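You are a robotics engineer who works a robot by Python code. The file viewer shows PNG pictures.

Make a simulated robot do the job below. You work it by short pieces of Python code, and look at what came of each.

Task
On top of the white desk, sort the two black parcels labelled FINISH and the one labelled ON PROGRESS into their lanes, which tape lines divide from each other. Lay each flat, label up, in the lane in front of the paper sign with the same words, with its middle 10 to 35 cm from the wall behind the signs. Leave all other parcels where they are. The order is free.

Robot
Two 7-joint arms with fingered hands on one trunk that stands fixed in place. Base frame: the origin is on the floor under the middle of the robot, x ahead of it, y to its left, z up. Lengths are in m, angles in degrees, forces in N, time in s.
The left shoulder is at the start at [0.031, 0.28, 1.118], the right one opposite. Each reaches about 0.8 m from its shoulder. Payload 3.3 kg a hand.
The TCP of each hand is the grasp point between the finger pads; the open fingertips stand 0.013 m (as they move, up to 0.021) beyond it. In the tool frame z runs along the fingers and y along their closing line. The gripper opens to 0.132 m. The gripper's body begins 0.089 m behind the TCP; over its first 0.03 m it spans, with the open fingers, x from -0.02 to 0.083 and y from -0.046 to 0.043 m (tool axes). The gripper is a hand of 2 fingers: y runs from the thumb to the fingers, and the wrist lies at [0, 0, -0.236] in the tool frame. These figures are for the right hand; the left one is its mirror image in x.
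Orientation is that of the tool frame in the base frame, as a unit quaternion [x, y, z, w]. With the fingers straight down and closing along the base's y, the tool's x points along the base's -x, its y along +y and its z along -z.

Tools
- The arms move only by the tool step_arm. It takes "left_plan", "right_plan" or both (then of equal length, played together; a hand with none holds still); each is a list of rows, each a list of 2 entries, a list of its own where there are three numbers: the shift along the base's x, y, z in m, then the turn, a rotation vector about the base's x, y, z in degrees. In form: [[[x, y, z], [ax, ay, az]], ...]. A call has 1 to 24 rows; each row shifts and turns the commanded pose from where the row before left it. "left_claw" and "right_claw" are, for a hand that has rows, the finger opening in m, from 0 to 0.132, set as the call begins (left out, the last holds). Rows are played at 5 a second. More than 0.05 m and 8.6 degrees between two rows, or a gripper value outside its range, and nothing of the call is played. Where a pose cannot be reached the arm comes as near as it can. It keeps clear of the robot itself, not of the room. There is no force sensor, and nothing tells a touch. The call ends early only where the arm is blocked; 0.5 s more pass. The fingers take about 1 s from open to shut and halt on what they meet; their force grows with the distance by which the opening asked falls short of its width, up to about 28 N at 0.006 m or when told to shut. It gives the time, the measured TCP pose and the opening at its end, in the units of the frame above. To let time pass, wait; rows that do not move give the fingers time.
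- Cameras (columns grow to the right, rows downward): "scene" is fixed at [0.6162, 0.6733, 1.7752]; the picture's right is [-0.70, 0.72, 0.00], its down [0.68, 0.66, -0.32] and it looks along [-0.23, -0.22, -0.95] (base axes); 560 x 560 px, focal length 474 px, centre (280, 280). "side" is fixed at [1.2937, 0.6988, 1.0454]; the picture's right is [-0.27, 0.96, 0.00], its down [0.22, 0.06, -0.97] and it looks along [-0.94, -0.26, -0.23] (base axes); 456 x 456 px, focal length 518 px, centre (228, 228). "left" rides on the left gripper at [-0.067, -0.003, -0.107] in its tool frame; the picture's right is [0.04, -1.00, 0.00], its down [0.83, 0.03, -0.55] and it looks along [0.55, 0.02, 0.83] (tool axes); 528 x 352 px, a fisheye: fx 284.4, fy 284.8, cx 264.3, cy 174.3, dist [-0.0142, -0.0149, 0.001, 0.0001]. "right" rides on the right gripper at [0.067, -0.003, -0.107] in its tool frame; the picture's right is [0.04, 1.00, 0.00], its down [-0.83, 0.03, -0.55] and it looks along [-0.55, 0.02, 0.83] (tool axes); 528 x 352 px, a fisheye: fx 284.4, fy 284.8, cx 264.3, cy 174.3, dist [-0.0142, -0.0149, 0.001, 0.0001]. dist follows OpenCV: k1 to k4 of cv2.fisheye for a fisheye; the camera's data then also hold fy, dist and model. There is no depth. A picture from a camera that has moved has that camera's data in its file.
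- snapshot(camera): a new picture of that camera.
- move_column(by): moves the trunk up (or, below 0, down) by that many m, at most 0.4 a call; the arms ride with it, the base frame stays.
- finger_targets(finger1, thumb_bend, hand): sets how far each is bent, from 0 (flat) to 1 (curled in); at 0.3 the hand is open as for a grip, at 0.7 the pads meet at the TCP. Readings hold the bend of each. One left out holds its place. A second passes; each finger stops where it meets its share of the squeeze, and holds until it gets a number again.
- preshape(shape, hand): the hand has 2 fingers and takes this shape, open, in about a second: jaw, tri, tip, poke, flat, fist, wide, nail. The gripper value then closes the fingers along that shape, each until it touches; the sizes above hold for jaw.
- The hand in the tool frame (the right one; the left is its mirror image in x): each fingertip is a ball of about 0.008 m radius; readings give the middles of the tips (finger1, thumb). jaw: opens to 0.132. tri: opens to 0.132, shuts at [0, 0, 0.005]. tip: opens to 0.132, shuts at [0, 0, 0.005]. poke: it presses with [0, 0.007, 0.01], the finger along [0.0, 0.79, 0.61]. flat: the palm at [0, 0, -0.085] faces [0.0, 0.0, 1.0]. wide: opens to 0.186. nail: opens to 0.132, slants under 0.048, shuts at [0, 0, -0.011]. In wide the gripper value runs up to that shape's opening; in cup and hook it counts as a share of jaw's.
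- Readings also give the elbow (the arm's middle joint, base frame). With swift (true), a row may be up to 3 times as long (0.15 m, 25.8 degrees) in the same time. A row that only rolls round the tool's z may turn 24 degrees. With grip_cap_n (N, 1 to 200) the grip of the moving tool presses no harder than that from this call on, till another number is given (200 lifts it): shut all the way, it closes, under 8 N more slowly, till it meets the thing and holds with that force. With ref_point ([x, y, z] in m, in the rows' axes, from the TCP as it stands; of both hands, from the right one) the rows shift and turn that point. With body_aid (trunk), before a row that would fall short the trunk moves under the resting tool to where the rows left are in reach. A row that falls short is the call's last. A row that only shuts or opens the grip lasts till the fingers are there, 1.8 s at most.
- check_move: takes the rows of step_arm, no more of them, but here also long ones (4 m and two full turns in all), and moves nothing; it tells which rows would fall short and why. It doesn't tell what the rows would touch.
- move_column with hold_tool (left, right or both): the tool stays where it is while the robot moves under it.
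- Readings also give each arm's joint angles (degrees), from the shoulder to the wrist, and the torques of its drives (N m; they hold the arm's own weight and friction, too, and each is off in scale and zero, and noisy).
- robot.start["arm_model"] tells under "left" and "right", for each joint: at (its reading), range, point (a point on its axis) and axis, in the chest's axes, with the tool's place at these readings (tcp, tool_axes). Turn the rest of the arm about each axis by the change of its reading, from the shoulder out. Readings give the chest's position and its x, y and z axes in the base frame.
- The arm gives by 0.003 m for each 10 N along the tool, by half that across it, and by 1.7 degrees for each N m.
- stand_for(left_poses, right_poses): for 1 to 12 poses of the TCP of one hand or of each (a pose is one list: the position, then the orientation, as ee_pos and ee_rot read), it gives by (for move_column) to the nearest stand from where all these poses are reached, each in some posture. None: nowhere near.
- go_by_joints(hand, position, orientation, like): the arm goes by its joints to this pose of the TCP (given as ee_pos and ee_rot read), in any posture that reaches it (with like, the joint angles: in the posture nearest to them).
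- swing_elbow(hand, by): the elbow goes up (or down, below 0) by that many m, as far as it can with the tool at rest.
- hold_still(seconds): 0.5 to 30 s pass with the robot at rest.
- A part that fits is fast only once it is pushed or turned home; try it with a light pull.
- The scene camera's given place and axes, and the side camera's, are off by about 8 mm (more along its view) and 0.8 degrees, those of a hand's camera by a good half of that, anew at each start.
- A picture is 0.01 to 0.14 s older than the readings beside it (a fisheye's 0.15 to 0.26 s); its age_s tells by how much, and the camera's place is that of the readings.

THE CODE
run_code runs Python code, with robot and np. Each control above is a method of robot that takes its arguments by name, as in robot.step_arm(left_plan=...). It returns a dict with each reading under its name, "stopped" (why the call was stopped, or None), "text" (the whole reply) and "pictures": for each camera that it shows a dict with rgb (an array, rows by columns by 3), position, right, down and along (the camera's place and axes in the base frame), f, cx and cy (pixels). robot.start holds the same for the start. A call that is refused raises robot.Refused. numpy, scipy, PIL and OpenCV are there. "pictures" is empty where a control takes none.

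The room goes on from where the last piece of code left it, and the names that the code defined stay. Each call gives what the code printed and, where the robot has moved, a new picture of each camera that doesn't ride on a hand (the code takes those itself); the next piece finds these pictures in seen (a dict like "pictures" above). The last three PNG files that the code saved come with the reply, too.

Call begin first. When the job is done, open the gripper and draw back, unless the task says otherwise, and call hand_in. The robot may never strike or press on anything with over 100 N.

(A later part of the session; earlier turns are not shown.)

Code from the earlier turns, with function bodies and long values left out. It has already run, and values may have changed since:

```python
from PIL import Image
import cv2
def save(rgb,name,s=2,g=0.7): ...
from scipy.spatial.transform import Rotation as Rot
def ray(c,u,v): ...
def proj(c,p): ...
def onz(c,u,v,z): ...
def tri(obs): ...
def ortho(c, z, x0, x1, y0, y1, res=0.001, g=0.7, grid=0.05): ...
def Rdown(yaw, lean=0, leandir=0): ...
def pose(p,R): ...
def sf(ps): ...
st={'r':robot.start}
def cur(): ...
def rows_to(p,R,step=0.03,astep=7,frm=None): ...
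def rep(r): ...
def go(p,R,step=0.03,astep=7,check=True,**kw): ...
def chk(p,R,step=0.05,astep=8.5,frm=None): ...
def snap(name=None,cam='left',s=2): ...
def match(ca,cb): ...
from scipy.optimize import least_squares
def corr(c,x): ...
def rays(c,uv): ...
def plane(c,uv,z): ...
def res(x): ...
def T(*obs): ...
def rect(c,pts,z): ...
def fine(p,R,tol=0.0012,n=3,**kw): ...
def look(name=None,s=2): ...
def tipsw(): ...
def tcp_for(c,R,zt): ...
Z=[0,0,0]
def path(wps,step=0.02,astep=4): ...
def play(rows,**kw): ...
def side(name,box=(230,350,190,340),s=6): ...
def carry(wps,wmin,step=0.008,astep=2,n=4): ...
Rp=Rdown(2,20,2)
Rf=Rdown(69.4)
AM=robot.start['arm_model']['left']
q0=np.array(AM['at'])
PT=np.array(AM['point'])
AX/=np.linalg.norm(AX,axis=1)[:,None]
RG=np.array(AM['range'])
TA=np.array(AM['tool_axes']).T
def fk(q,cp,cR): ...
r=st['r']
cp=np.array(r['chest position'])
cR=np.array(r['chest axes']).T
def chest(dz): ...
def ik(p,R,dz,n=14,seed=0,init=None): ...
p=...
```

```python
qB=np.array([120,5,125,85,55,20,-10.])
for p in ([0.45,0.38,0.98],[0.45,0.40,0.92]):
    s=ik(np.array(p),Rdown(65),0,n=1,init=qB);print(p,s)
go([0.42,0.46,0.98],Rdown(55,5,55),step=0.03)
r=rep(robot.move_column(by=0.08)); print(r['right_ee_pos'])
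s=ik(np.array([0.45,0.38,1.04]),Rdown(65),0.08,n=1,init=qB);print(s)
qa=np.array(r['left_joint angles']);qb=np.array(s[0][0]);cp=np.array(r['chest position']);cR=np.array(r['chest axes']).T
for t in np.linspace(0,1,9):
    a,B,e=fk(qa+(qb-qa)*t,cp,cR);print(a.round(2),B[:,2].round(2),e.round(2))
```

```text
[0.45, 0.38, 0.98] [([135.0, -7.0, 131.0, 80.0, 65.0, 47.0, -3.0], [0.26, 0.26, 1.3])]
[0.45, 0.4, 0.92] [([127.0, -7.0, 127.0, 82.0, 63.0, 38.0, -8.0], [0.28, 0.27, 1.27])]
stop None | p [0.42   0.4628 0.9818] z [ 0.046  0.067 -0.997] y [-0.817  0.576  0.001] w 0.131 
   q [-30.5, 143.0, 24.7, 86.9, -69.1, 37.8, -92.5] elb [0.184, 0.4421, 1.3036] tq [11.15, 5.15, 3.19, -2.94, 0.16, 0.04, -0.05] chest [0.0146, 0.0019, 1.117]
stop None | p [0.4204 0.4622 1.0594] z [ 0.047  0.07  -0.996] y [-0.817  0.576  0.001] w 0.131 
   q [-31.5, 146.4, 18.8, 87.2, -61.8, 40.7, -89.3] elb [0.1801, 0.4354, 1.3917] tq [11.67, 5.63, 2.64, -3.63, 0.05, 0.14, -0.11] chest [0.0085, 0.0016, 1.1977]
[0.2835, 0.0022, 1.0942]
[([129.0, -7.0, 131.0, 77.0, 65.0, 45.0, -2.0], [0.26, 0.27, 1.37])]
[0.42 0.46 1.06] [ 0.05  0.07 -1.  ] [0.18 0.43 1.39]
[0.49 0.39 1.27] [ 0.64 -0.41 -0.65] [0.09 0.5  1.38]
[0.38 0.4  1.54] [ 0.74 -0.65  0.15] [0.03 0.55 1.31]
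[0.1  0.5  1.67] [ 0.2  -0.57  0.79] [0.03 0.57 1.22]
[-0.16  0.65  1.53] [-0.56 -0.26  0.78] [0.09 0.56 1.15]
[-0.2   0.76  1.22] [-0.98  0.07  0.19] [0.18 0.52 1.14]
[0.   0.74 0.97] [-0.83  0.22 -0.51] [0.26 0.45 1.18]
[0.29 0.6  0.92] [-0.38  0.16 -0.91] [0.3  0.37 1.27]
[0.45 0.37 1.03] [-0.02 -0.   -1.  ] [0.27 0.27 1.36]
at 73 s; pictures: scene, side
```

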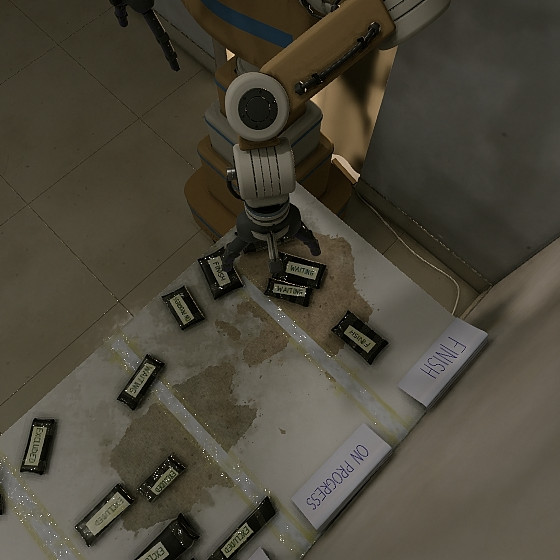

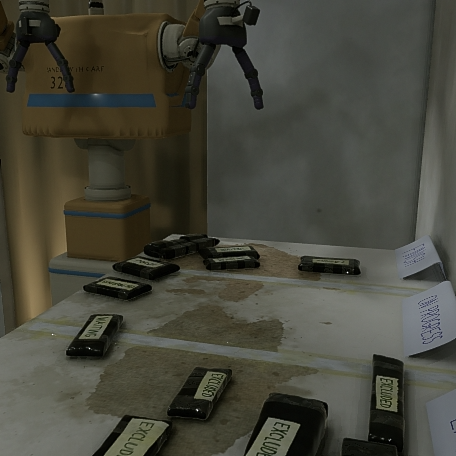

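```python
try:
    r=rep(robot.go_by_joints(hand='left',position=[0.45,0.38,1.04],orientation=Rdown(65).as_quat().tolist(),like=qb.tolist())); print(r['text'][:300])
except robot.Refused as e: print('refused',e)
```

```text
refused it found no way there; nothing moved
at 73 s; pictures: scene, side
```

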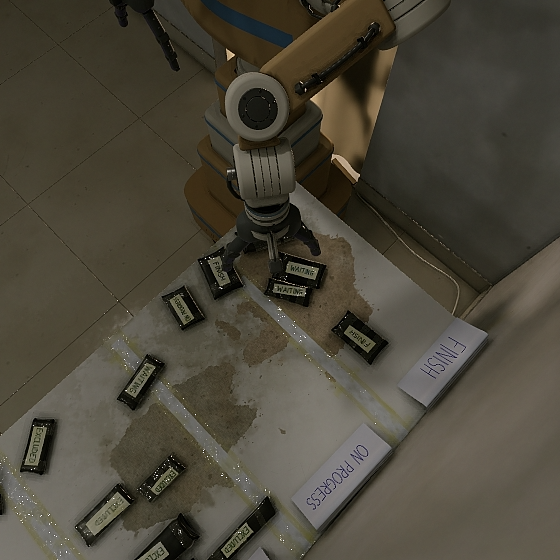

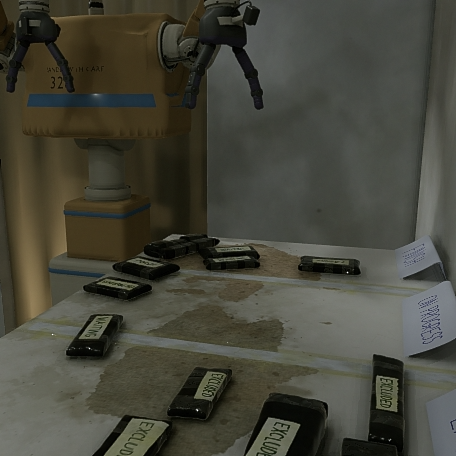

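```python
for q in ([-30,110,-25,105,-10,0,-70],[-30,90,-30,105,0,0,-70],[45,90,45,105,0,0,-70],[110,90,110,105,0,0,-70],[110,65,115,105,10,0,-60],[115,45,120,100,25,10,-50]):
    a,B,e=fk(q,cp,cR);print(q,a.round(3),B[:,2].round(2),B[:,1].round(2),e.round(2))
for p in ([0.27,0.58,0.93],[0.27,0.58,0.88]):
  print(p)
  for s in ik(np.array(p),Rdown(75),0.08,n=10): print('   ',s)
```

```text
[-30, 110, -25, 105, -10, 0, -70] [0.31  0.549 0.805] [ 0.35 -0.05 -0.93] [-0.94 -0.02 -0.35] [0.09 0.56 1.26]
[-30, 90, -30, 105, 0, 0, -70] [0.275 0.467 0.738] [ 0.46 -0.26 -0.85] [-0.87 -0.33 -0.37] [0.04 0.57 1.17]
[45, 90, 45, 105, 0, 0, -70] [0.039 0.467 1.721] [ 0.02 -0.26  0.97] [ 0.94 -0.33 -0.11] [0.03 0.57 1.23]
[110, 90, 110, 105, 0, 0, -70] [-0.384  0.467  0.872] [-0.76 -0.26 -0.6 ] [-0.52 -0.33  0.79] [0.   0.57 1.18]
[110, 65, 115, 105, 10, 0, -60] [-0.199  0.64   0.841] [-0.6   0.1  -0.79] [-0.77 -0.31  0.55] [0.12 0.55 1.22]
[115, 45, 120, 100, 25, 10, -50] [0.06  0.674 0.824] [-0.24  0.14 -0.96] [-0.97 -0.14  0.22] [0.2  0.5  1.26]
[0.27, 0.58, 0.93]
    ([120.0, 17.0, 111.0, 100.0, 56.0, 23.0, -43.0], [0.26, 0.39, 1.32])
    ([-16.0, 120.0, -14.0, 100.0, -54.0, 24.0, -87.0], [0.09, 0.53, 1.33])
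[0.27, 0.58, 0.88]
    ([110.0, 19.0, 115.0, 97.0, 57.0, 16.0, -41.0], [0.28, 0.4, 1.28])
    ([-26.0, 116.0, -11.0, 98.0, -48.0, 18.0, -86.0], [0.1, 0.54, 1.3])
    ([-26.0, 105.0, 4.0, 95.0, -66.0, 12.0, -93.0], [0.08, 0.56, 1.26])
    ([114.0, 85.0, -119.0, 91.0, -84.0, 2.0, -99.0], [0.07, 0.57, 1.21])
at 73 s; pictures: none, as the robot has not moved
```

```python
def ikm(p,R,dz,init):
    cp,cR=chest(dz); mid=RG.mean(1);hw=(RG[:,1]-RG[:,0])/2
    def f(q):
        a,B,e=fk(q,cp,cR); m=np.minimum(q-RG[:,0],RG[:,1]-q)
        return np.r_[(a-p)*3000,Rot.from_matrix(B@R.as_matrix().T).as_rotvec()*1000,np.exp(-m/10)*2]
    s=least_squares(f,np.clip(init,RG[:,0]+1,RG[:,1]-1),bounds=(RG[:,0],RG[:,1]),max_nfev=80)
    q=s.x; return (round(float(np.minimum(q-RG[:,0],RG[:,1]-q).min())) if np.linalg.norm(s.fun[:6])<4 else -1),q.round(0).astype(int).tolist(),fk(q,cp,cR)[2].round(2).tolist()
qC=np.array([105,40,-120,80,-66,11,-61.])
for dz in (0.04,0,-0.06,-0.12):
    for ln in (-15,0,15,25):
        print(dz,ln,'f1',ikm(np.array([0.449,0.3125,0.762]),Rdown(69,ln,69),dz,qC)[:2],'t1',ikm(np.array([0.225,0.645,0.762]),Rdown(90,ln,90),dz,np.array([114,85,-119,91,-80,2,-99.]))[:2])
print()
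for dz in (-0.08,-0.12,-0.16,-0.2):
    for ln in (0,10,20):
        print(dz,ln,'op',ikm(np.array([0.563,0.315,0.762]),Rdown(79,ln,79),dz,qC)[:2],'t3',ikm(np.array([0.53,0.56,0.762]),Rdown(30,ln,30),dz,qC)[:2])
```

```text
0.04 -15 f1 (26, [91, 32, -120, 62, -58, 28, -76]) t1 (18, [88, 78, -124, 49, -66, 37, -115])
0.04 0 f1 (23, [95, 30, -122, 76, -61, 10, -63]) t1 (18, [86, 89, -109, 78, -66, 5, -101])
0.04 15 f1 (19, [96, 21, -127, 82, -65, -2, -49]) t1 (20, [38, 91, -64, 95, -64, -16, -86])
0.04 25 f1 (14, [96, 13, -131, 82, -70, -7, -40]) t1 (17, [86, 88, -114, 102, -67, -30, -76])
0 -15 f1 (24, [100, 35, -122, 70, -60, 29, -72]) t1 (8, [107, 81, -133, 52, -76, 32, -119])
0 0 f1 (22, [103, 31, -124, 83, -62, 13, -59]) t1 (14, [26, 95, -43, 83, -70, 7, -99])
0 15 f1 (17, [105, 22, -129, 89, -67, 1, -46]) t1 (14, [38, 96, -56, 100, -70, -14, -84])
0 25 f1 (14, [105, 13, -133, 90, -70, -3, -37]) t1 (10, [16, 94, -36, 107, -74, -27, -73])
-0.06 -15 f1 (21, [113, 37, -125, 78, -63, 33, -68]) t1 (-1, [126, 77, -147, 47, -84, 36, -125])
-0.06 0 f1 (19, [117, 33, -127, 90, -65, 18, -56]) t1 (22, [12, 110, -35, 91, -62, 19, -91])
-0.06 15 f1 (16, [118, 23, -131, 96, -68, 8, -42]) t1 (21, [14, 111, -35, 108, -63, -2, -78])
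-0.06 25 f1 (13, [118, 14, -134, 98, -71, 4, -33]) t1 (23, [0, 115, -28, 116, -61, -14, -65])
-0.12 -15 f1 (18, [125, 38, -128, 83, -66, 38, -66]) t1 (-1, [126, 74, -147, 42, -84, 39, -126])
-0.12 0 f1 (17, [129, 32, -130, 94, -67, 25, -54]) t1 (24, [12, 123, -37, 95, -56, 30, -88])
-0.12 15 f1 (15, [131, 23, -132, 101, -69, 16, -42]) t1 (23, [16, 124, -35, 111, -58, 9, -76])
-0.12 25 f1 (12, [132, 14, -135, 103, -72, 12, -33]) t1 (22, [10, 125, -31, 120, -60, -5, -65])

-0.08 0 op (-1, [106, 5, -147, 29, -65, 53, -70]) t3 (-1, [105, 30, -147, 24, -66, 49, -148])
-0.08 10 op (0, [105, 0, -147, 28, -71, 45, -69]) t3 (7, [104, 32, -140, 23, -66, 40, -149])
-0.08 20 op (0, [103, -6, -147, 26, -76, 36, -69]) t3 (22, [112, 51, -122, 60, -62, 5, -138])
-0.12 0 op (-1, [113, 5, -147, 32, -70, 55, -72]) t3 (-1, [112, 31, -147, 26, -73, 48, -152])
-0.12 10 op (1, [113, 1, -146, 32, -75, 45, -71]) t3 (6, [112, 32, -141, 25, -71, 40, -152])
-0.12 20 op (3, [112, -4, -144, 33, -79, 35, -69]) t3 (18, [121, 51, -126, 62, -66, 8, -138])
-0.16 0 op (-1, [120, 6, -147, 35, -75, 56, -75]) t3 (-1, [119, 31, -147, 27, -79, 47, -156])
-0.16 10 op (0, [119, 0, -147, 32, -80, 49, -75]) t3 (0, [119, 31, -147, 25, -74, 45, -153])
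-0.16 20 op (0, [119, -4, -147, 37, -81, 40, -70]) t3 (14, [130, 50, -130, 63, -70, 11, -138])
-0.2 0 op (-1, [127, 6, -147, 37, -79, 58, -77]) t3 (-1, [126, 31, -147, 29, -84, 46, -159])
-0.2 10 op (-1, [125, 0, -147, 34, -84, 50, -78]) t3 (-1, [126, 31, -147, 26, -80, 44, -157])
-0.2 20 op (-1, [126, -3, -147, 40, -84, 42, -71]) t3 (11, [138, 47, -133, 61, -73, 16, -139])
at 73 s; pictures: none, as the robot has not moved
```

```python
rep(robot.move_column(by=0.06,hold_tool='left'))
go([0.27,0.60,0.92],Rdown(75),step=0.03)
r=st['r'];cp=np.array(r['chest position']);cR=np.array(r['chest axes']).T
dz=cp[2]-1.118
for p in ([0.30,0.56,0.92],[0.38,0.48,0.92]):
    m=ikm(np.array(p),Rdown(72),dz,np.array([95,70,-112,85,-66,5,-90.]));print(p,m)
    qa=np.array(r['left_joint angles']);qb=np.array(m[1],float)
    for t in np.linspace(0,1,7):
        a,B,e=fk(qa+(qb-qa)*t,cp,cR);print('  ',a.round(2),B[:,2].round(2),e.round(2))
```

```text
stop None | p [0.4195 0.4619 1.0607] z [ 0.049  0.07  -0.996] y [-0.816  0.578  0.001] w 0.131 
   q [-38.7, 142.5, 20.3, 91.1, -56.7, 32.2, -84.7] elb [0.1951, 0.4521, 1.4244] tq [12.11, 4.27, 3.02, -3.12, 0.02, 0.1, -0.12] chest [0.0066, 0.0019, 1.2577]
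stop None | p [0.2694 0.5994 0.9189] z [-0.002 -0.001 -1.   ] y [-0.968  0.251  0.001] w 0.131 
   q [-27.6, 107.9, -2.6, 92.6, -57.4, 14.2, -93.5] elb [0.0889, 0.5592, 1.3236] tq [6.92, 10.02, 3.58, -1.6, 0.03, 0.17, -0.08] chest [0.0049, 0.0045, 1.2583]
[0.3, 0.56, 0.92] (11, [111, 75, -130, 88, -73, 6, -96], [0.11, 0.56, 1.28])
   [0.27 0.6  0.92] [-0.  0. -1.] [0.09 0.56 1.32]
   [0.23 0.62 0.91] [ 0.01 -0.02 -1.  ] [0.05 0.57 1.31]
   [0.21 0.6  0.89] [ 0.01 -0.09 -1.  ] [0.04 0.57 1.28]
   [0.22 0.57 0.86] [-0.01 -0.16 -0.99] [0.04 0.57 1.25]
   [0.24 0.54 0.86] [-0.03 -0.18 -0.98] [0.07 0.57 1.24]
   [0.27 0.54 0.87] [-0.05 -0.12 -0.99] [0.1  0.57 1.25]
   [0.29 0.56 0.9 ] [-0.05  0.01 -1.  ] [0.12 0.56 1.27]
[0.38, 0.48, 0.92] (17, [104, 56, -127, 83, -67, 12, -82], [0.19, 0.51, 1.29])
   [0.27 0.6  0.92] [-0.  0. -1.] [0.09 0.56 1.32]
   [0.23 0.6  0.89] [ 0.02 -0.09 -1.  ] [0.05 0.57 1.29]
   [0.22 0.55 0.85] [ 0.02 -0.22 -0.98] [0.05 0.57 1.25]
   [0.25 0.5  0.83] [-0.01 -0.32 -0.95] [0.07 0.57 1.21]
   [0.28 0.45 0.82] [-0.05 -0.33 -0.94] [0.12 0.55 1.2 ]
   [0.33 0.44 0.85] [-0.08 -0.23 -0.97] [0.17 0.53 1.23]
   [0.38 0.48 0.9 ] [-0.04 -0.01 -1.  ] [0.2  0.51 1.28]
at 77 s; pictures: scene, side
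```

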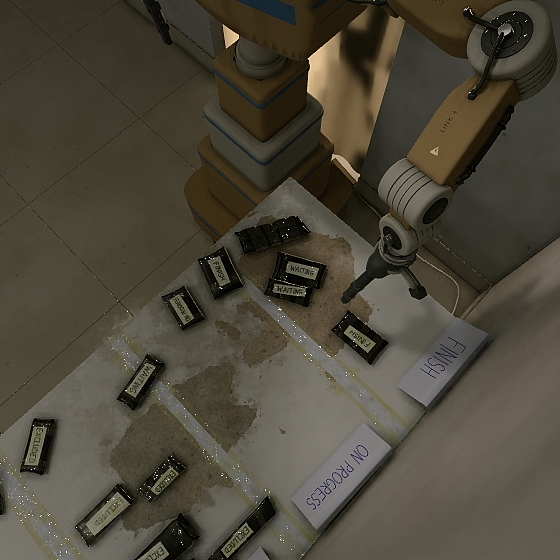

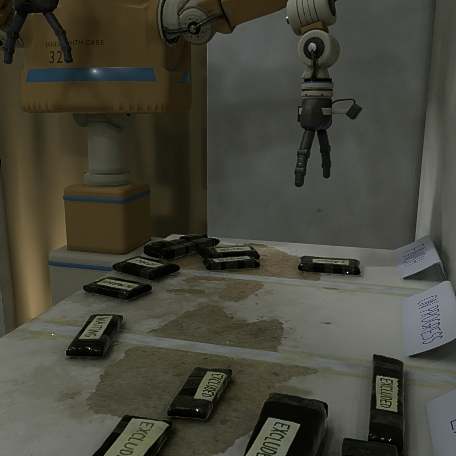

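```python
try:
    r=rep(robot.go_by_joints(hand='left',position=[0.30,0.56,0.92],orientation=Rdown(72).as_quat().tolist(),like=[111,75,-130,88,-73,6,-96]))
except robot.Refused as e: print('refused',e)
```

```text
stop None | p [0.2994 0.5602 0.9211] z [-0.    -0.003 -1.   ] y [-0.951  0.309 -0.   ] w 0.131 
   q [106.5, 79.7, -117.7, 91.1, -77.8, 2.6, -97.0] elb [0.1004, 0.5599, 1.2741] tq [6.23, -3.19, 4.8, -0.61, -0.05, 0.21, -0.03] chest [0.0054, 0.0044, 1.2648]
at 81 s; pictures: scene, side
```

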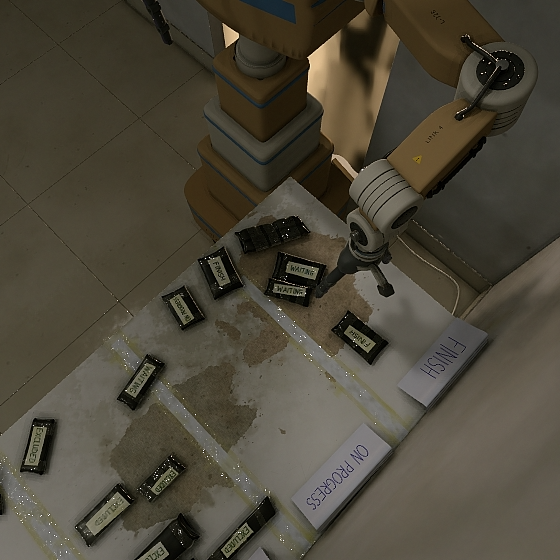

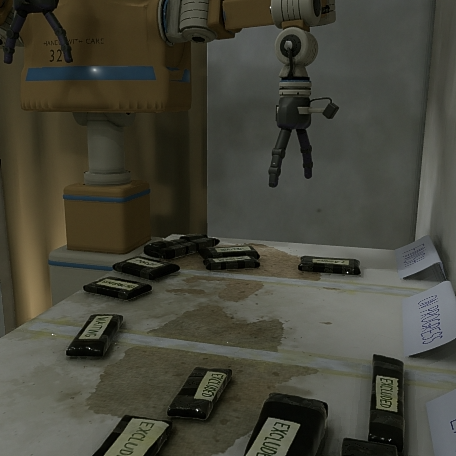

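```python
Rf=Rdown(69.4,8,69.4)
go([0.449,0.335,0.94],Rf,step=0.03,left_claw=0.09)
rep(robot.move_column(by=-0.11))
k=look('a.png')
Image.fromarray(ortho(k,0.757,0.33,0.63,0.22,0.44,res=0.0003)).save('b.png')
Rt=Rdown(90,8,90)
print(robot.check_move(left_plan=path([([0.449,0.3125,0.762],Rf),([0.449,0.3125,0.80],Rf),([0.46,0.51,0.80],Rdown(75,8,75)),([0.37,0.62,0.81],Rdown(85,8,85)),([0.225,0.645,0.81],Rt),([0.225,0.645,0.762],Rt)],0.05,8))['text'])
```

```text
stop None | p [0.4505 0.3338 0.9377] z [ 0.049  0.129 -0.99 ] y [-0.937  0.35  -0.001] w 0.0885 
   q [102.4, 31.8, -117.3, 85.1, -74.0, 4.6, -58.1] elb [0.2803, 0.4137, 1.3033] tq [14.36, -1.36, 4.13, -1.43, -0.04, 0.06, -0.07] chest [0.0077, 0.0014, 1.2651]
stop None | p [0.4509 0.3348 0.829 ] z [ 0.05   0.132 -0.99 ] y [-0.937  0.349 -0.   ] w 0.0885 
   q [97.1, 34.7, -103.3, 84.6, -83.6, -2.3, -60.7] elb [0.2835, 0.4244, 1.1692] tq [13.76, -1.07, 4.55, -0.84, 0.07, -0.02, -0.14] chest [0.0123, 0.0025, 1.154]
every row is in reach
left fingertips at the last pose, as now bent (base frame): [[0.172, 0.645, 0.758], [0.279, 0.645, 0.758]]
at 87 s; pictures: scene, side, a.png, b.png
```

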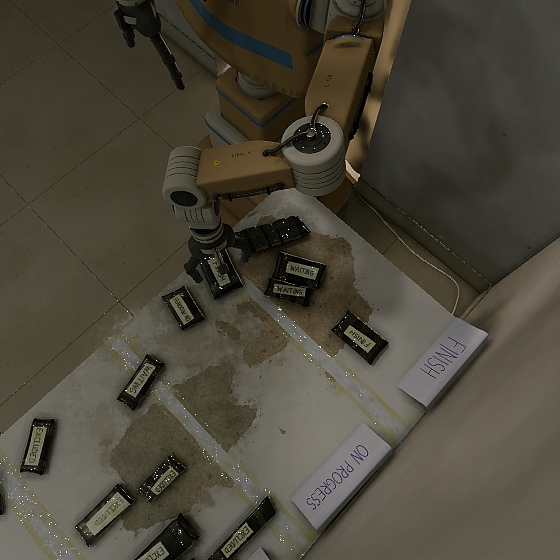

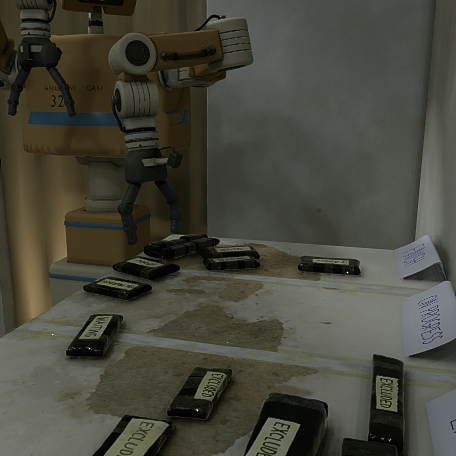

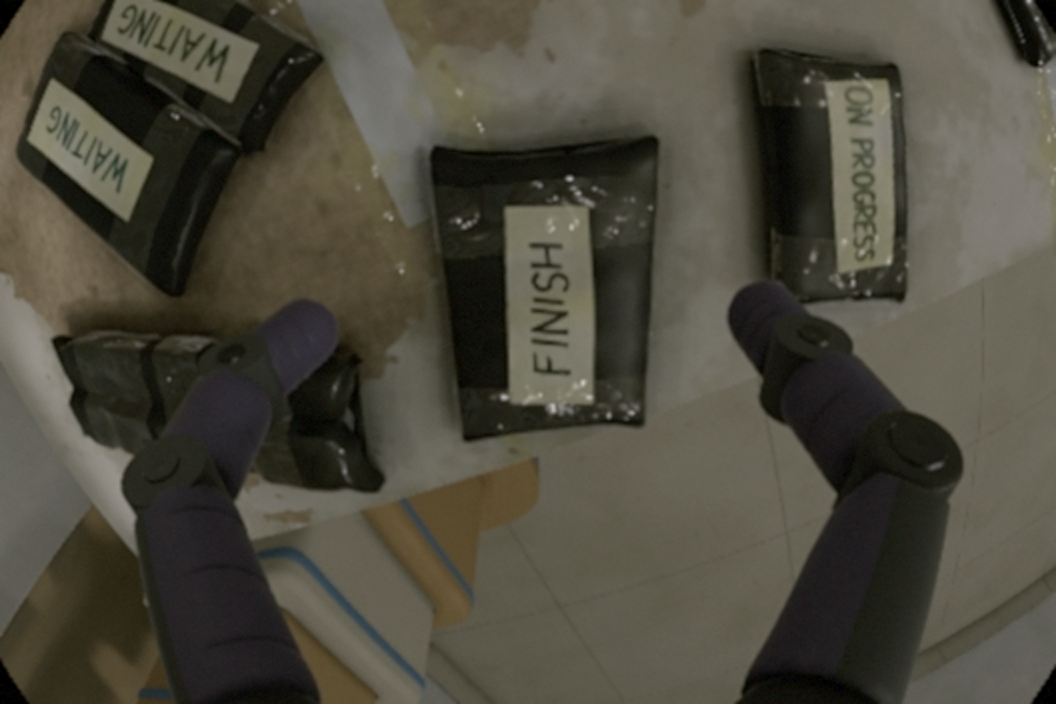

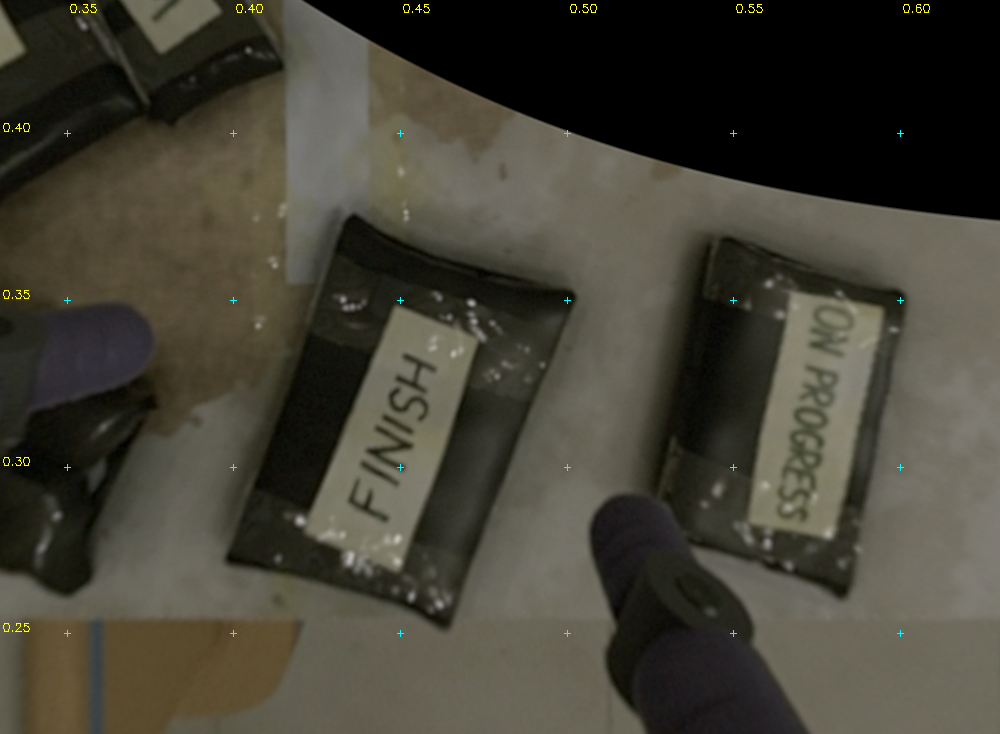

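```python
rep(robot.swing_elbow(hand='left',by=0.03))
pg=tcp_for([0.450,0.313],Rf,0.7575)
go(pg+[0,0,0.03],Rf,step=0.012)
k=look('a.png'); print(tipsw())
def overlay(k,box,name='b.png',z=0.757,res=0.0003):
    im=ortho(k,z,*box,res=res)
    for t in tipsw(): cv2.circle(im,(int((t[0]-box[0])/res),int((box[3]-t[1])/res)),int(0.008/res),(255,0,0),1)
    Image.fromarray(im).save(name)
overlay(k,(0.33,0.58,0.22,0.42))
```

```text
stop None | p [0.4499 0.3357 0.8286] z [ 0.052  0.131 -0.99 ] y [-0.937  0.349 -0.003] w 0.0885 
   q [103.1, 32.9, -115.9, 86.7, -74.9, 3.2, -57.6] elb [0.2831, 0.4179, 1.1956] tq [13.48, -0.88, 4.43, -1.37, 0.0, -0.01, -0.13] chest [0.0116, 0.0021, 1.1572]
stop None | p [0.4501 0.3122 0.7931] z [ 0.047  0.132 -0.99 ] y [-0.935  0.354  0.003] w 0.0885 
   q [100.5, 28.4, -119.2, 85.0, -70.1, 2.7, -54.4] elb [0.2956, 0.3999, 1.1748] tq [14.39, -0.82, 4.21, -1.15, -0.12, 0.08, -0.05] chest [0.0128, 0.0016, 1.1515]
[[0.40103277 0.33163676 0.78846988]
 [0.50133859 0.29437805 0.78796999]]
at 90 s; pictures: scene, side, a.png, b.png
```

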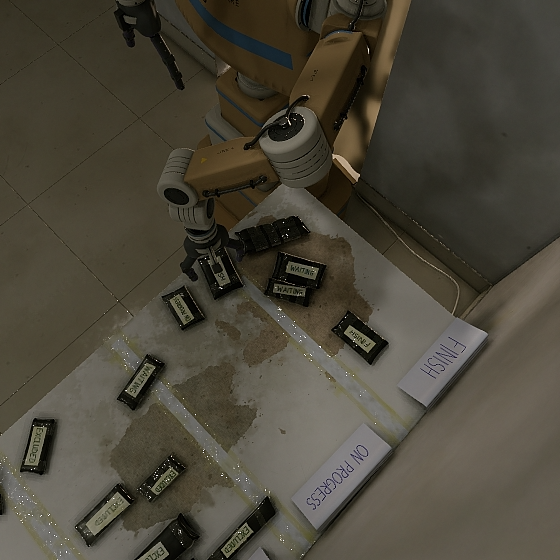

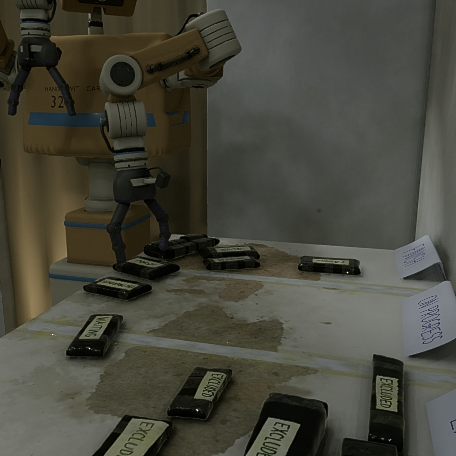

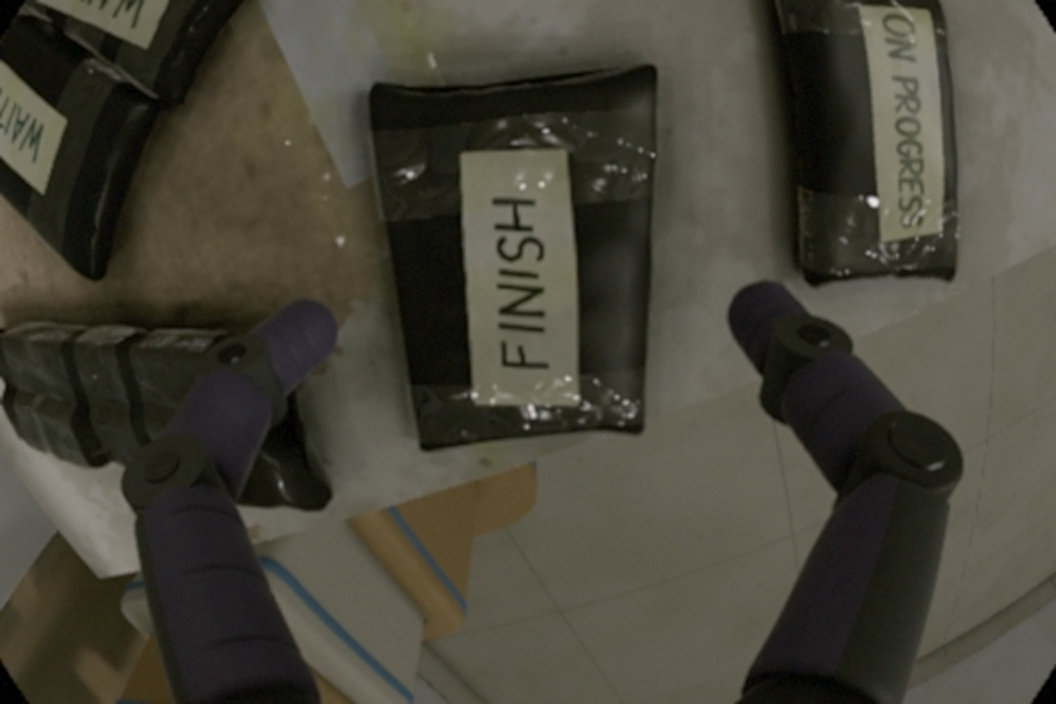

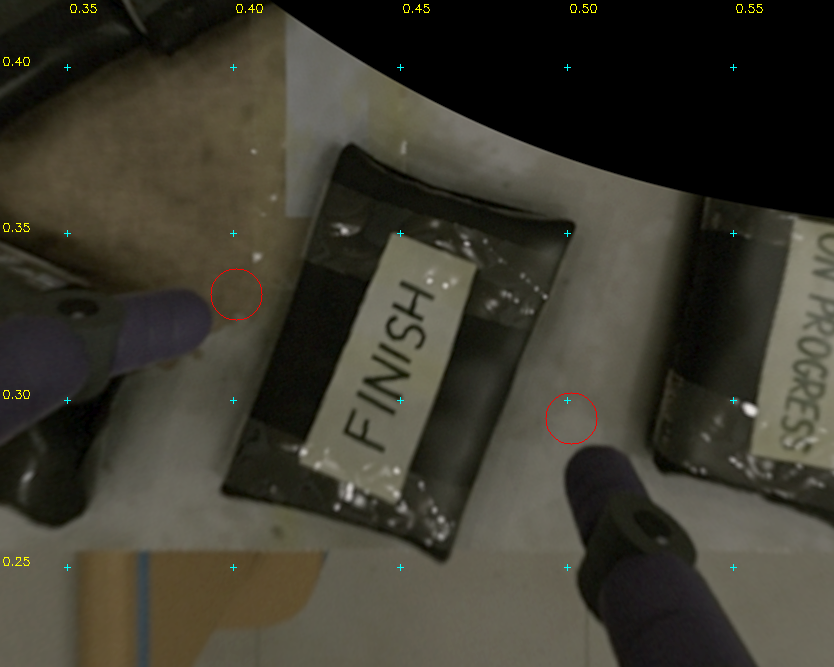

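```python
p,_=cur(); tg=np.array([p[0]-0.0016,p[1]+0.001,0.7625])
go(tg+[0,0,0.005],Rf,step=0.005)
go(tg,Rf,step=0.002)
r=rep(robot.step_arm(left_plan=[[Z,Z]]*6,left_claw=0.05,grip_cap_n=16)); print(r['left_fingertips'])
k=look('a.png'); rep(st['r'])
r=rep(robot.step_arm(left_plan=[[[0,0,0.002],Z]]*5)); print(r['left_fingertips'])
k=look('b.png'); rep(st['r'])
side('c.png',(220,300,90,210),8)
```

```text
stop None | p [0.4468 0.3134 0.7655] z [ 0.047  0.132 -0.99 ] y [-0.935  0.354  0.003] w 0.0885 
   q [96.9, 28.1, -120.0, 83.4, -67.4, 0.5, -55.1] elb [0.2933, 0.3961, 1.1606] tq [14.17, -0.24, 4.01, -0.91, 0.05, -0.04, -0.07] chest [0.0129, 0.0016, 1.1515]
stop None | p [0.4495 0.3122 0.7654] z [ 0.048  0.13  -0.99 ] y [-0.935  0.354  0.001] w 0.0885 
   q [96.6, 27.7, -120.1, 82.5, -67.2, 0.7, -55.5] elb [0.2989, 0.3938, 1.1557] tq [14.37, -0.93, 3.71, -1.43, 0.07, -0.04, -0.09] chest [0.0129, 0.0015, 1.1515]
stop None | p [0.4497 0.3122 0.7655] z [ 0.05   0.131 -0.99 ] y [-0.935  0.354 -0.   ] w 0.0638 
   q [96.6, 27.7, -120.0, 82.6, -67.1, 0.6, -55.4] elb [0.2989, 0.3938, 1.1557] tq [14.22, -0.38, 3.97, -0.9, -0.07, 0.11, -0.06] chest [0.0129, 0.0015, 1.1515]
[[0.0004, 0.0373, 0.0049], [0.0001, -0.0441, 0.0046]]
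stop None | p [0.4497 0.3122 0.7655] z [ 0.05   0.131 -0.99 ] y [-0.935  0.354 -0.   ] w 0.0638 
   q [96.6, 27.7, -120.1, 82.6, -67.1, 0.6, -55.4] elb [0.2989, 0.3938, 1.1557] tq [14.23, -0.32, 3.83, -0.97, -0.1, 0.09, -0.05] chest [0.0129, 0.0015, 1.1515]
stop None | p [0.4511 0.3121 0.7741] z [ 0.05   0.131 -0.99 ] y [-0.935  0.354 -0.   ] w 0.0638 
   q [97.7, 27.9, -119.6, 83.2, -68.2, 1.1, -55.1] elb [0.2973, 0.3945, 1.1637] tq [14.79, -0.14, 4.15, -0.87, -0.1, 0.05, -0.06] chest [0.0129, 0.0016, 1.1515]
[[0.0004, 0.0373, 0.0049], [0.0001, -0.0441, 0.0046]]
stop None | p [0.451  0.3121 0.774 ] z [ 0.05   0.131 -0.99 ] y [-0.935  0.354 -0.   ] w 0.0638 
   q [97.7, 27.9, -119.6, 83.2, -68.2, 1.1, -55.1] elb [0.2973, 0.3945, 1.1637] tq [14.3, -0.78, 4.18, -1.13, -0.02, -0.02, -0.07] chest [0.0129, 0.0016, 1.1515]
at 97 s; pictures: scene, side, a.png, b.png, c.png
```

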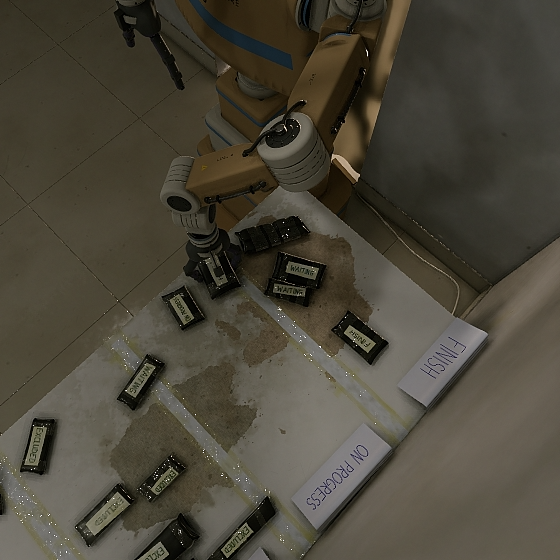

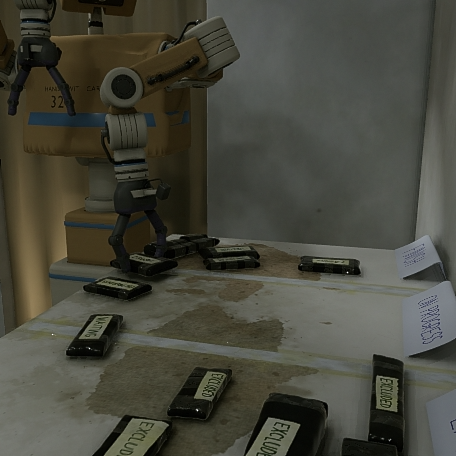

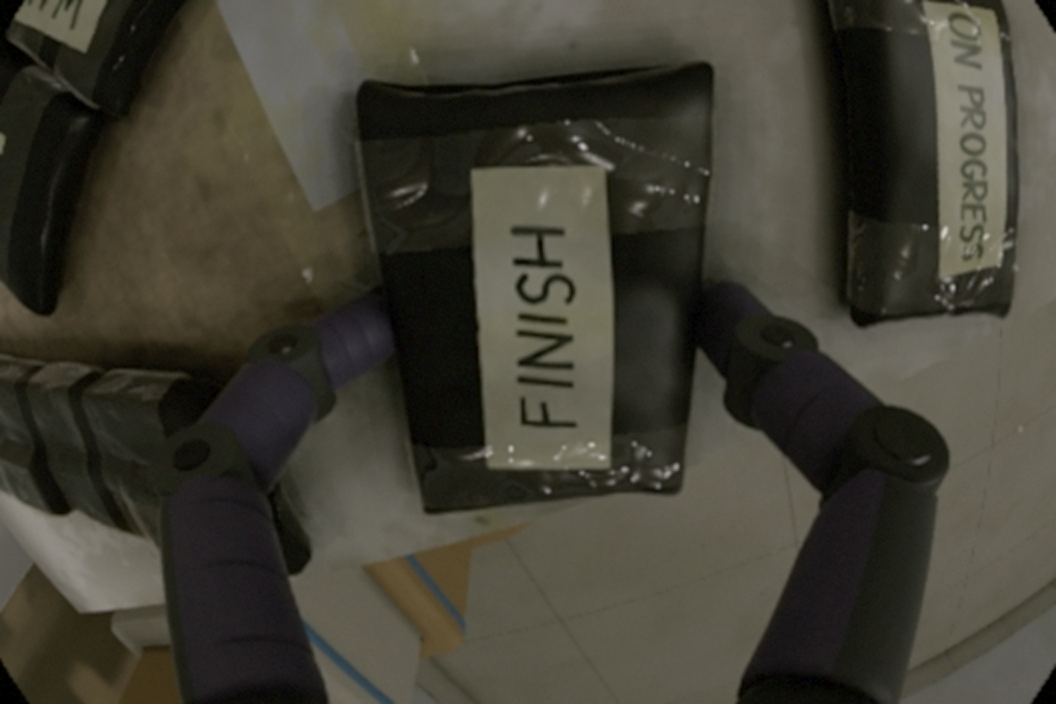

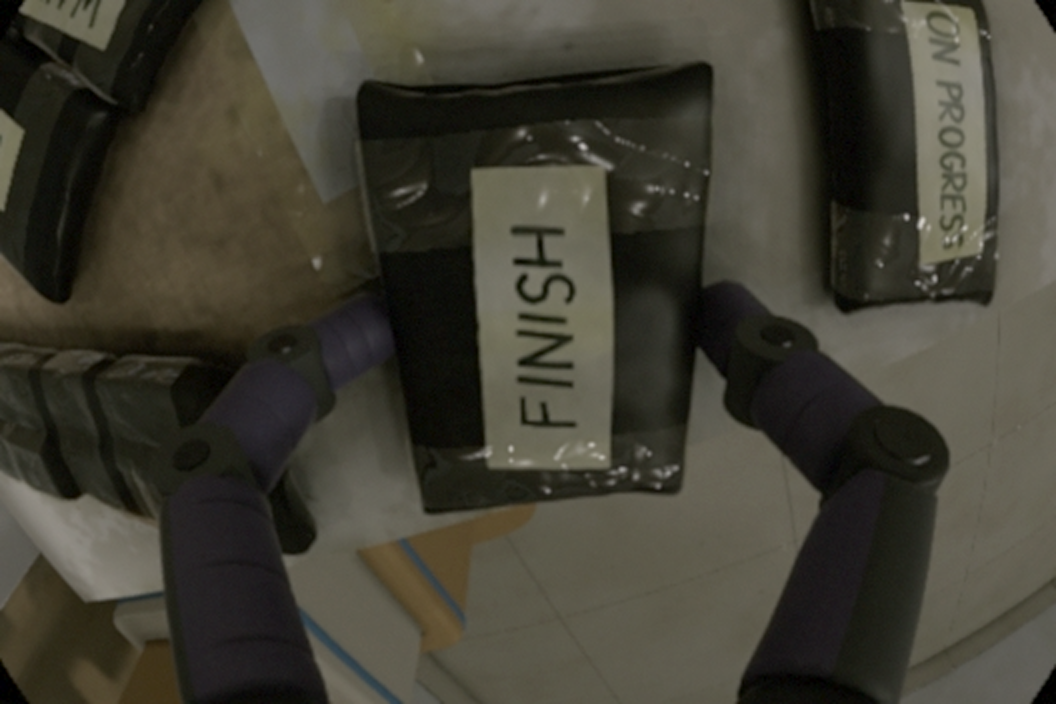

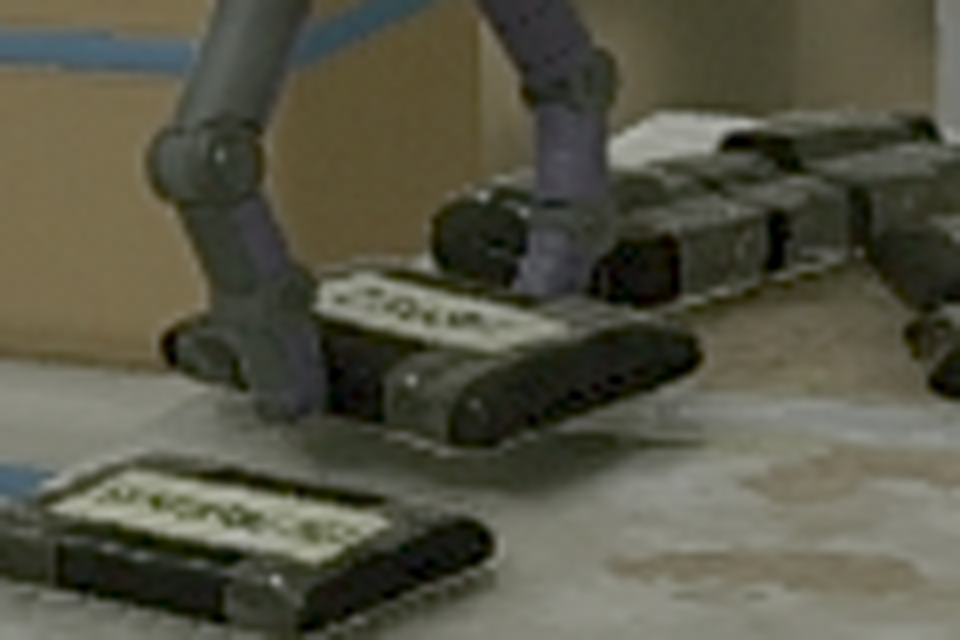

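```python
rep(robot.step_arm(left_plan=[[[0,0,-0.002],Z]]*5))
rep(robot.step_arm(left_plan=[[Z,Z]]*3,left_claw=0.08))
for i in range(4):
    r=rep(robot.step_arm(left_plan=[[[0,0,-0.0013],Z],[Z,Z]]))
    if r['left_ee_pos'][2]<0.7632 or r['left_joint torques'][0]<12.5: break
r=rep(robot.step_arm(left_plan=[[Z,Z]]*5,left_claw=0.05,grip_cap_n=16)); print(r['left_fingertips'])
k=look('a.png'); rep(st['r']); zgrip=st['r']['left_ee_pos'][2]
r=rep(robot.step_arm(left_plan=[[[0,0,0.002],Z]]*6)); print(r['left_fingertips'])
k=look('b.png'); rep(st['r'])
side('c.png',(220,300,90,210),8)
```

```text
stop None | p [0.4487 0.3128 0.7648] z [ 0.05   0.131 -0.99 ] y [-0.935  0.354 -0.   ] w 0.0638 
   q [96.5, 27.6, -119.9, 82.4, -67.2, 0.5, -55.4] elb [0.2996, 0.3929, 1.1538] tq [13.52, -0.79, 3.5, -1.27, 0.09, 0.07, -0.16] chest [0.0127, 0.0015, 1.1515]
stop None | p [0.4491 0.3117 0.7647] z [ 0.047  0.132 -0.99 ] y [-0.935  0.354  0.003] w 0.0845 
   q [96.4, 27.5, -119.9, 82.3, -67.3, 0.6, -55.5] elb [0.2996, 0.3929, 1.1538] tq [14.05, -0.34, 4.02, -1.12, 0.18, -0.05, -0.06] chest [0.0127, 0.0015, 1.1515]
stop None | p [0.4486 0.3122 0.7649] z [ 0.043  0.131 -0.99 ] y [-0.935  0.354  0.007] w 0.0811 
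   q [96.4, 27.5, -119.9, 82.1, -67.4, 0.8, -55.6] elb [0.2996, 0.3929, 1.1538] tq [12.53, -0.74, 3.26, -1.03, 0.33, -0.19, -0.12] chest [0.0125, 0.0012, 1.1515]
stop None | p [0.4495 0.3126 0.7644] z [ 0.04   0.135 -0.99 ] y [-0.936  0.351  0.01 ] w 0.0809 
   q [96.3, 27.3, -120.0, 81.9, -67.5, 0.9, -55.7] elb [0.2978, 0.3925, 1.1579] tq [11.83, -1.21, 3.37, -0.73, 0.57, 0.29, -0.03] chest [0.0123, 0.0012, 1.1516]
stop None | p [0.4481 0.3121 0.7632] z [ 0.044  0.132 -0.99 ] y [-0.935  0.355  0.006] w 0.0642 
   q [96.3, 27.4, -119.9, 82.2, -67.3, 0.7, -55.5] elb [0.2972, 0.393, 1.1547] tq [12.43, -0.09, 3.28, -0.65, 0.59, -0.05, 0.01] chest [0.012, 0.0005, 1.1523]
[[-0.0001, 0.0412, 0.005], [-0.0006, -0.0404, 0.0039]]
stop None | p [0.4481 0.3121 0.7632] z [ 0.046  0.131 -0.99 ] y [-0.935  0.355  0.004] w 0.0641 
   q [96.3, 27.5, -119.9, 82.2, -67.3, 0.6, -55.5] elb [0.2972, 0.393, 1.1547] tq [12.25, -0.59, 3.22, -1.01, 0.51, 0.01, -0.06] chest [0.012, 0.0005, 1.1523]
stop None | p [0.4493 0.3122 0.774 ] z [ 0.05   0.131 -0.99 ] y [-0.935  0.354 -0.   ] w 0.0642 
   q [97.6, 28.0, -119.3, 83.6, -68.4, 0.8, -54.9] elb [0.2958, 0.3925, 1.1655] tq [14.72, -0.99, 3.92, -1.4, -0.09, 0.08, -0.08] chest [0.0132, 0.0023, 1.1514]
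[[-0.0001, 0.0412, 0.005], [-0.0006, -0.0404, 0.0039]]
stop None | p [0.4493 0.3122 0.7738] z [ 0.05   0.131 -0.99 ] y [-0.935  0.354 -0.   ] w 0.0642 
   q [97.6, 28.0, -119.3, 83.6, -68.4, 0.9, -54.9] elb [0.2986, 0.3959, 1.1629] tq [14.46, -0.74, 4.25, -1.19, -0.04, 0.04, -0.09] chest [0.0132, 0.0023, 1.1514]
at 105 s; pictures: scene, side, a.png, b.png, c.png
```

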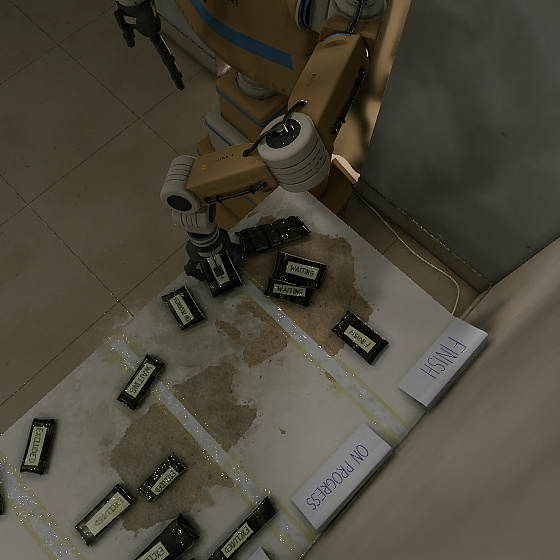

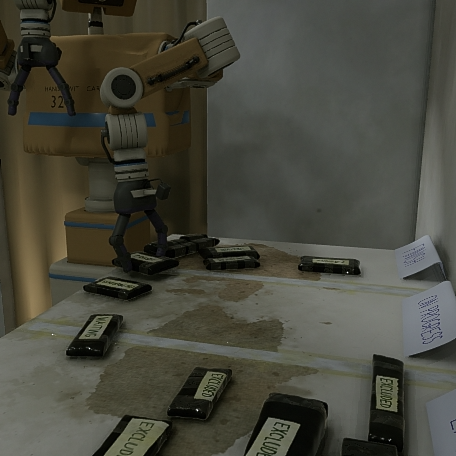

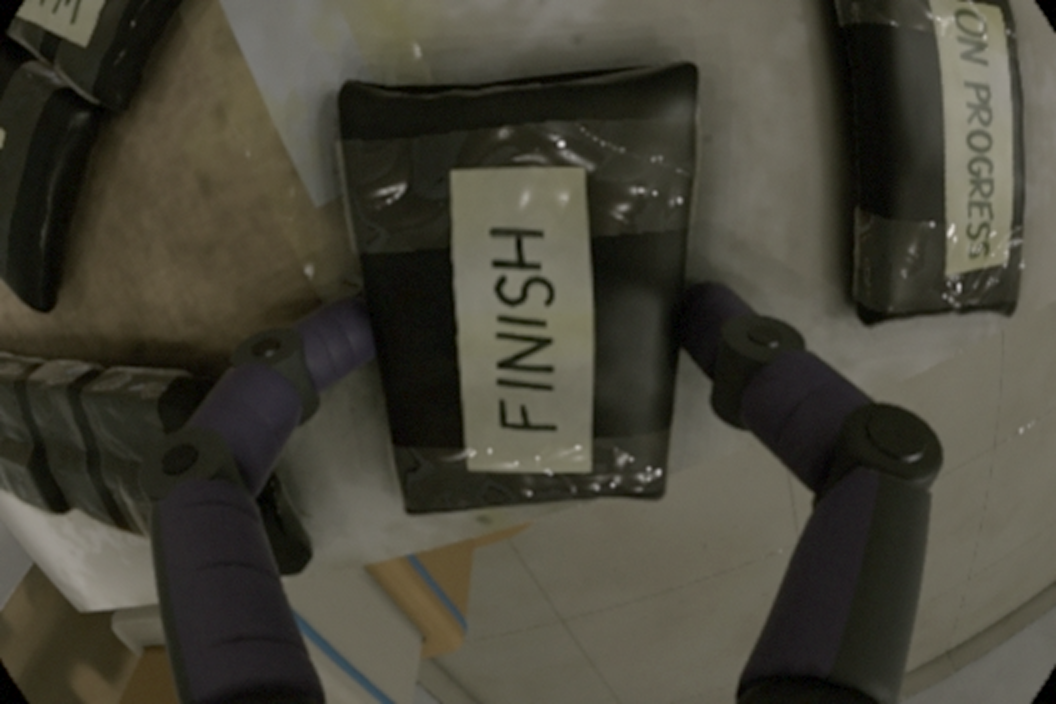

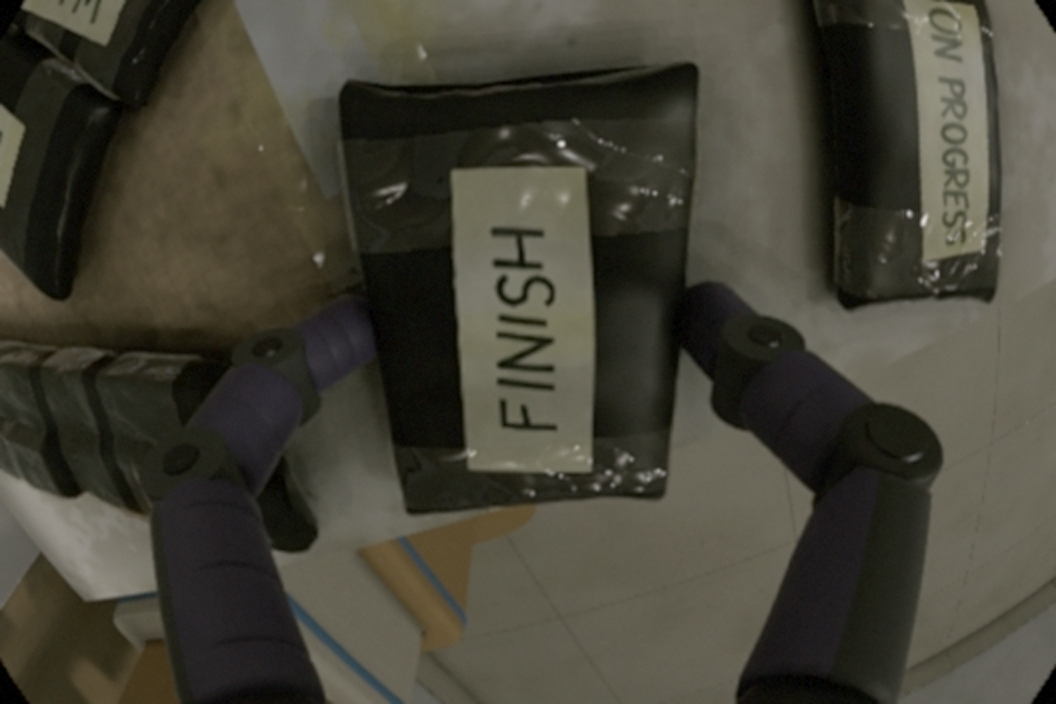

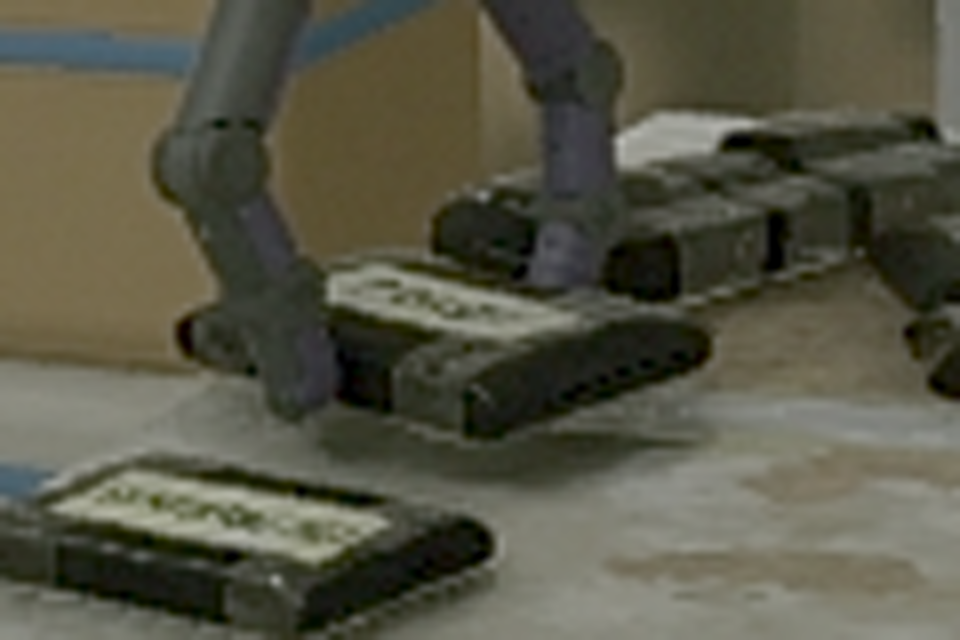

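```python
wps=[([0.455,0.33,0.79],Rf),([0.478,0.41,0.795],Rdown(72,8,72)),([0.465,0.52,0.80],Rdown(77,8,77)),([0.37,0.62,0.805],Rdown(85,8,85)),([0.228,0.645,0.805],Rt)]
t=robot.check_move(left_plan=path(wps+[([0.228,0.645,0.763],Rt)],0.05,8))['text'];print(t)
if t.startswith('every'):
    ok=carry(wps[:3],0.058,step=0.01,n=5)
    k=look('a.png'); rep(st['r'])
```

```text
every row is in reach
left fingertips at the last pose, as now bent (base frame): [[0.187, 0.646, 0.758], [0.268, 0.646, 0.759]]
[0.4599 0.3469 0.7919] 0.0642 [[-0.0001, 0.0412, 0.005], [-0.0006, -0.0404, 0.0039]] [15.23, -0.57, 3.98, -1.06] None
[0.4735 0.3941 0.7955] 0.0642 [[-0.0001, 0.0412, 0.005], [-0.0006, -0.0404, 0.0039]] [15.31, -1.38, 3.67, -1.23] None
[0.4752 0.4379 0.7968] 0.0642 [[-0.0001, 0.0412, 0.005], [-0.0006, -0.0404, 0.0039]] [15.06, -1.23, 3.74, -1.7] None
[0.4689 0.4858 0.7988] 0.0642 [[-0.0001, 0.0412, 0.005], [-0.0006, -0.0404, 0.0039]] [14.6, -1.32, 3.29, -1.98] None
[0.4645 0.5198 0.7996] 0.0642 [[-0.0001, 0.0412, 0.005], [-0.0006, -0.0404, 0.0039]] [14.48, -1.59, 2.99, -1.98] None
stop None | p [0.4646 0.5198 0.7996] z [ 0.03   0.139 -0.99 ] y [-0.975  0.222  0.002] w 0.0642 
   q [100.7, 42.2, -128.1, 57.1, -65.9, 14.2, -85.3] elb [0.2622, 0.4619, 1.1684] tq [14.18, -1.53, 2.92, -2.1, 0.05, -0.04, -0.07] chest [0.0128, 0.0027, 1.1514]
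at 112 s; pictures: scene, side, a.png
```

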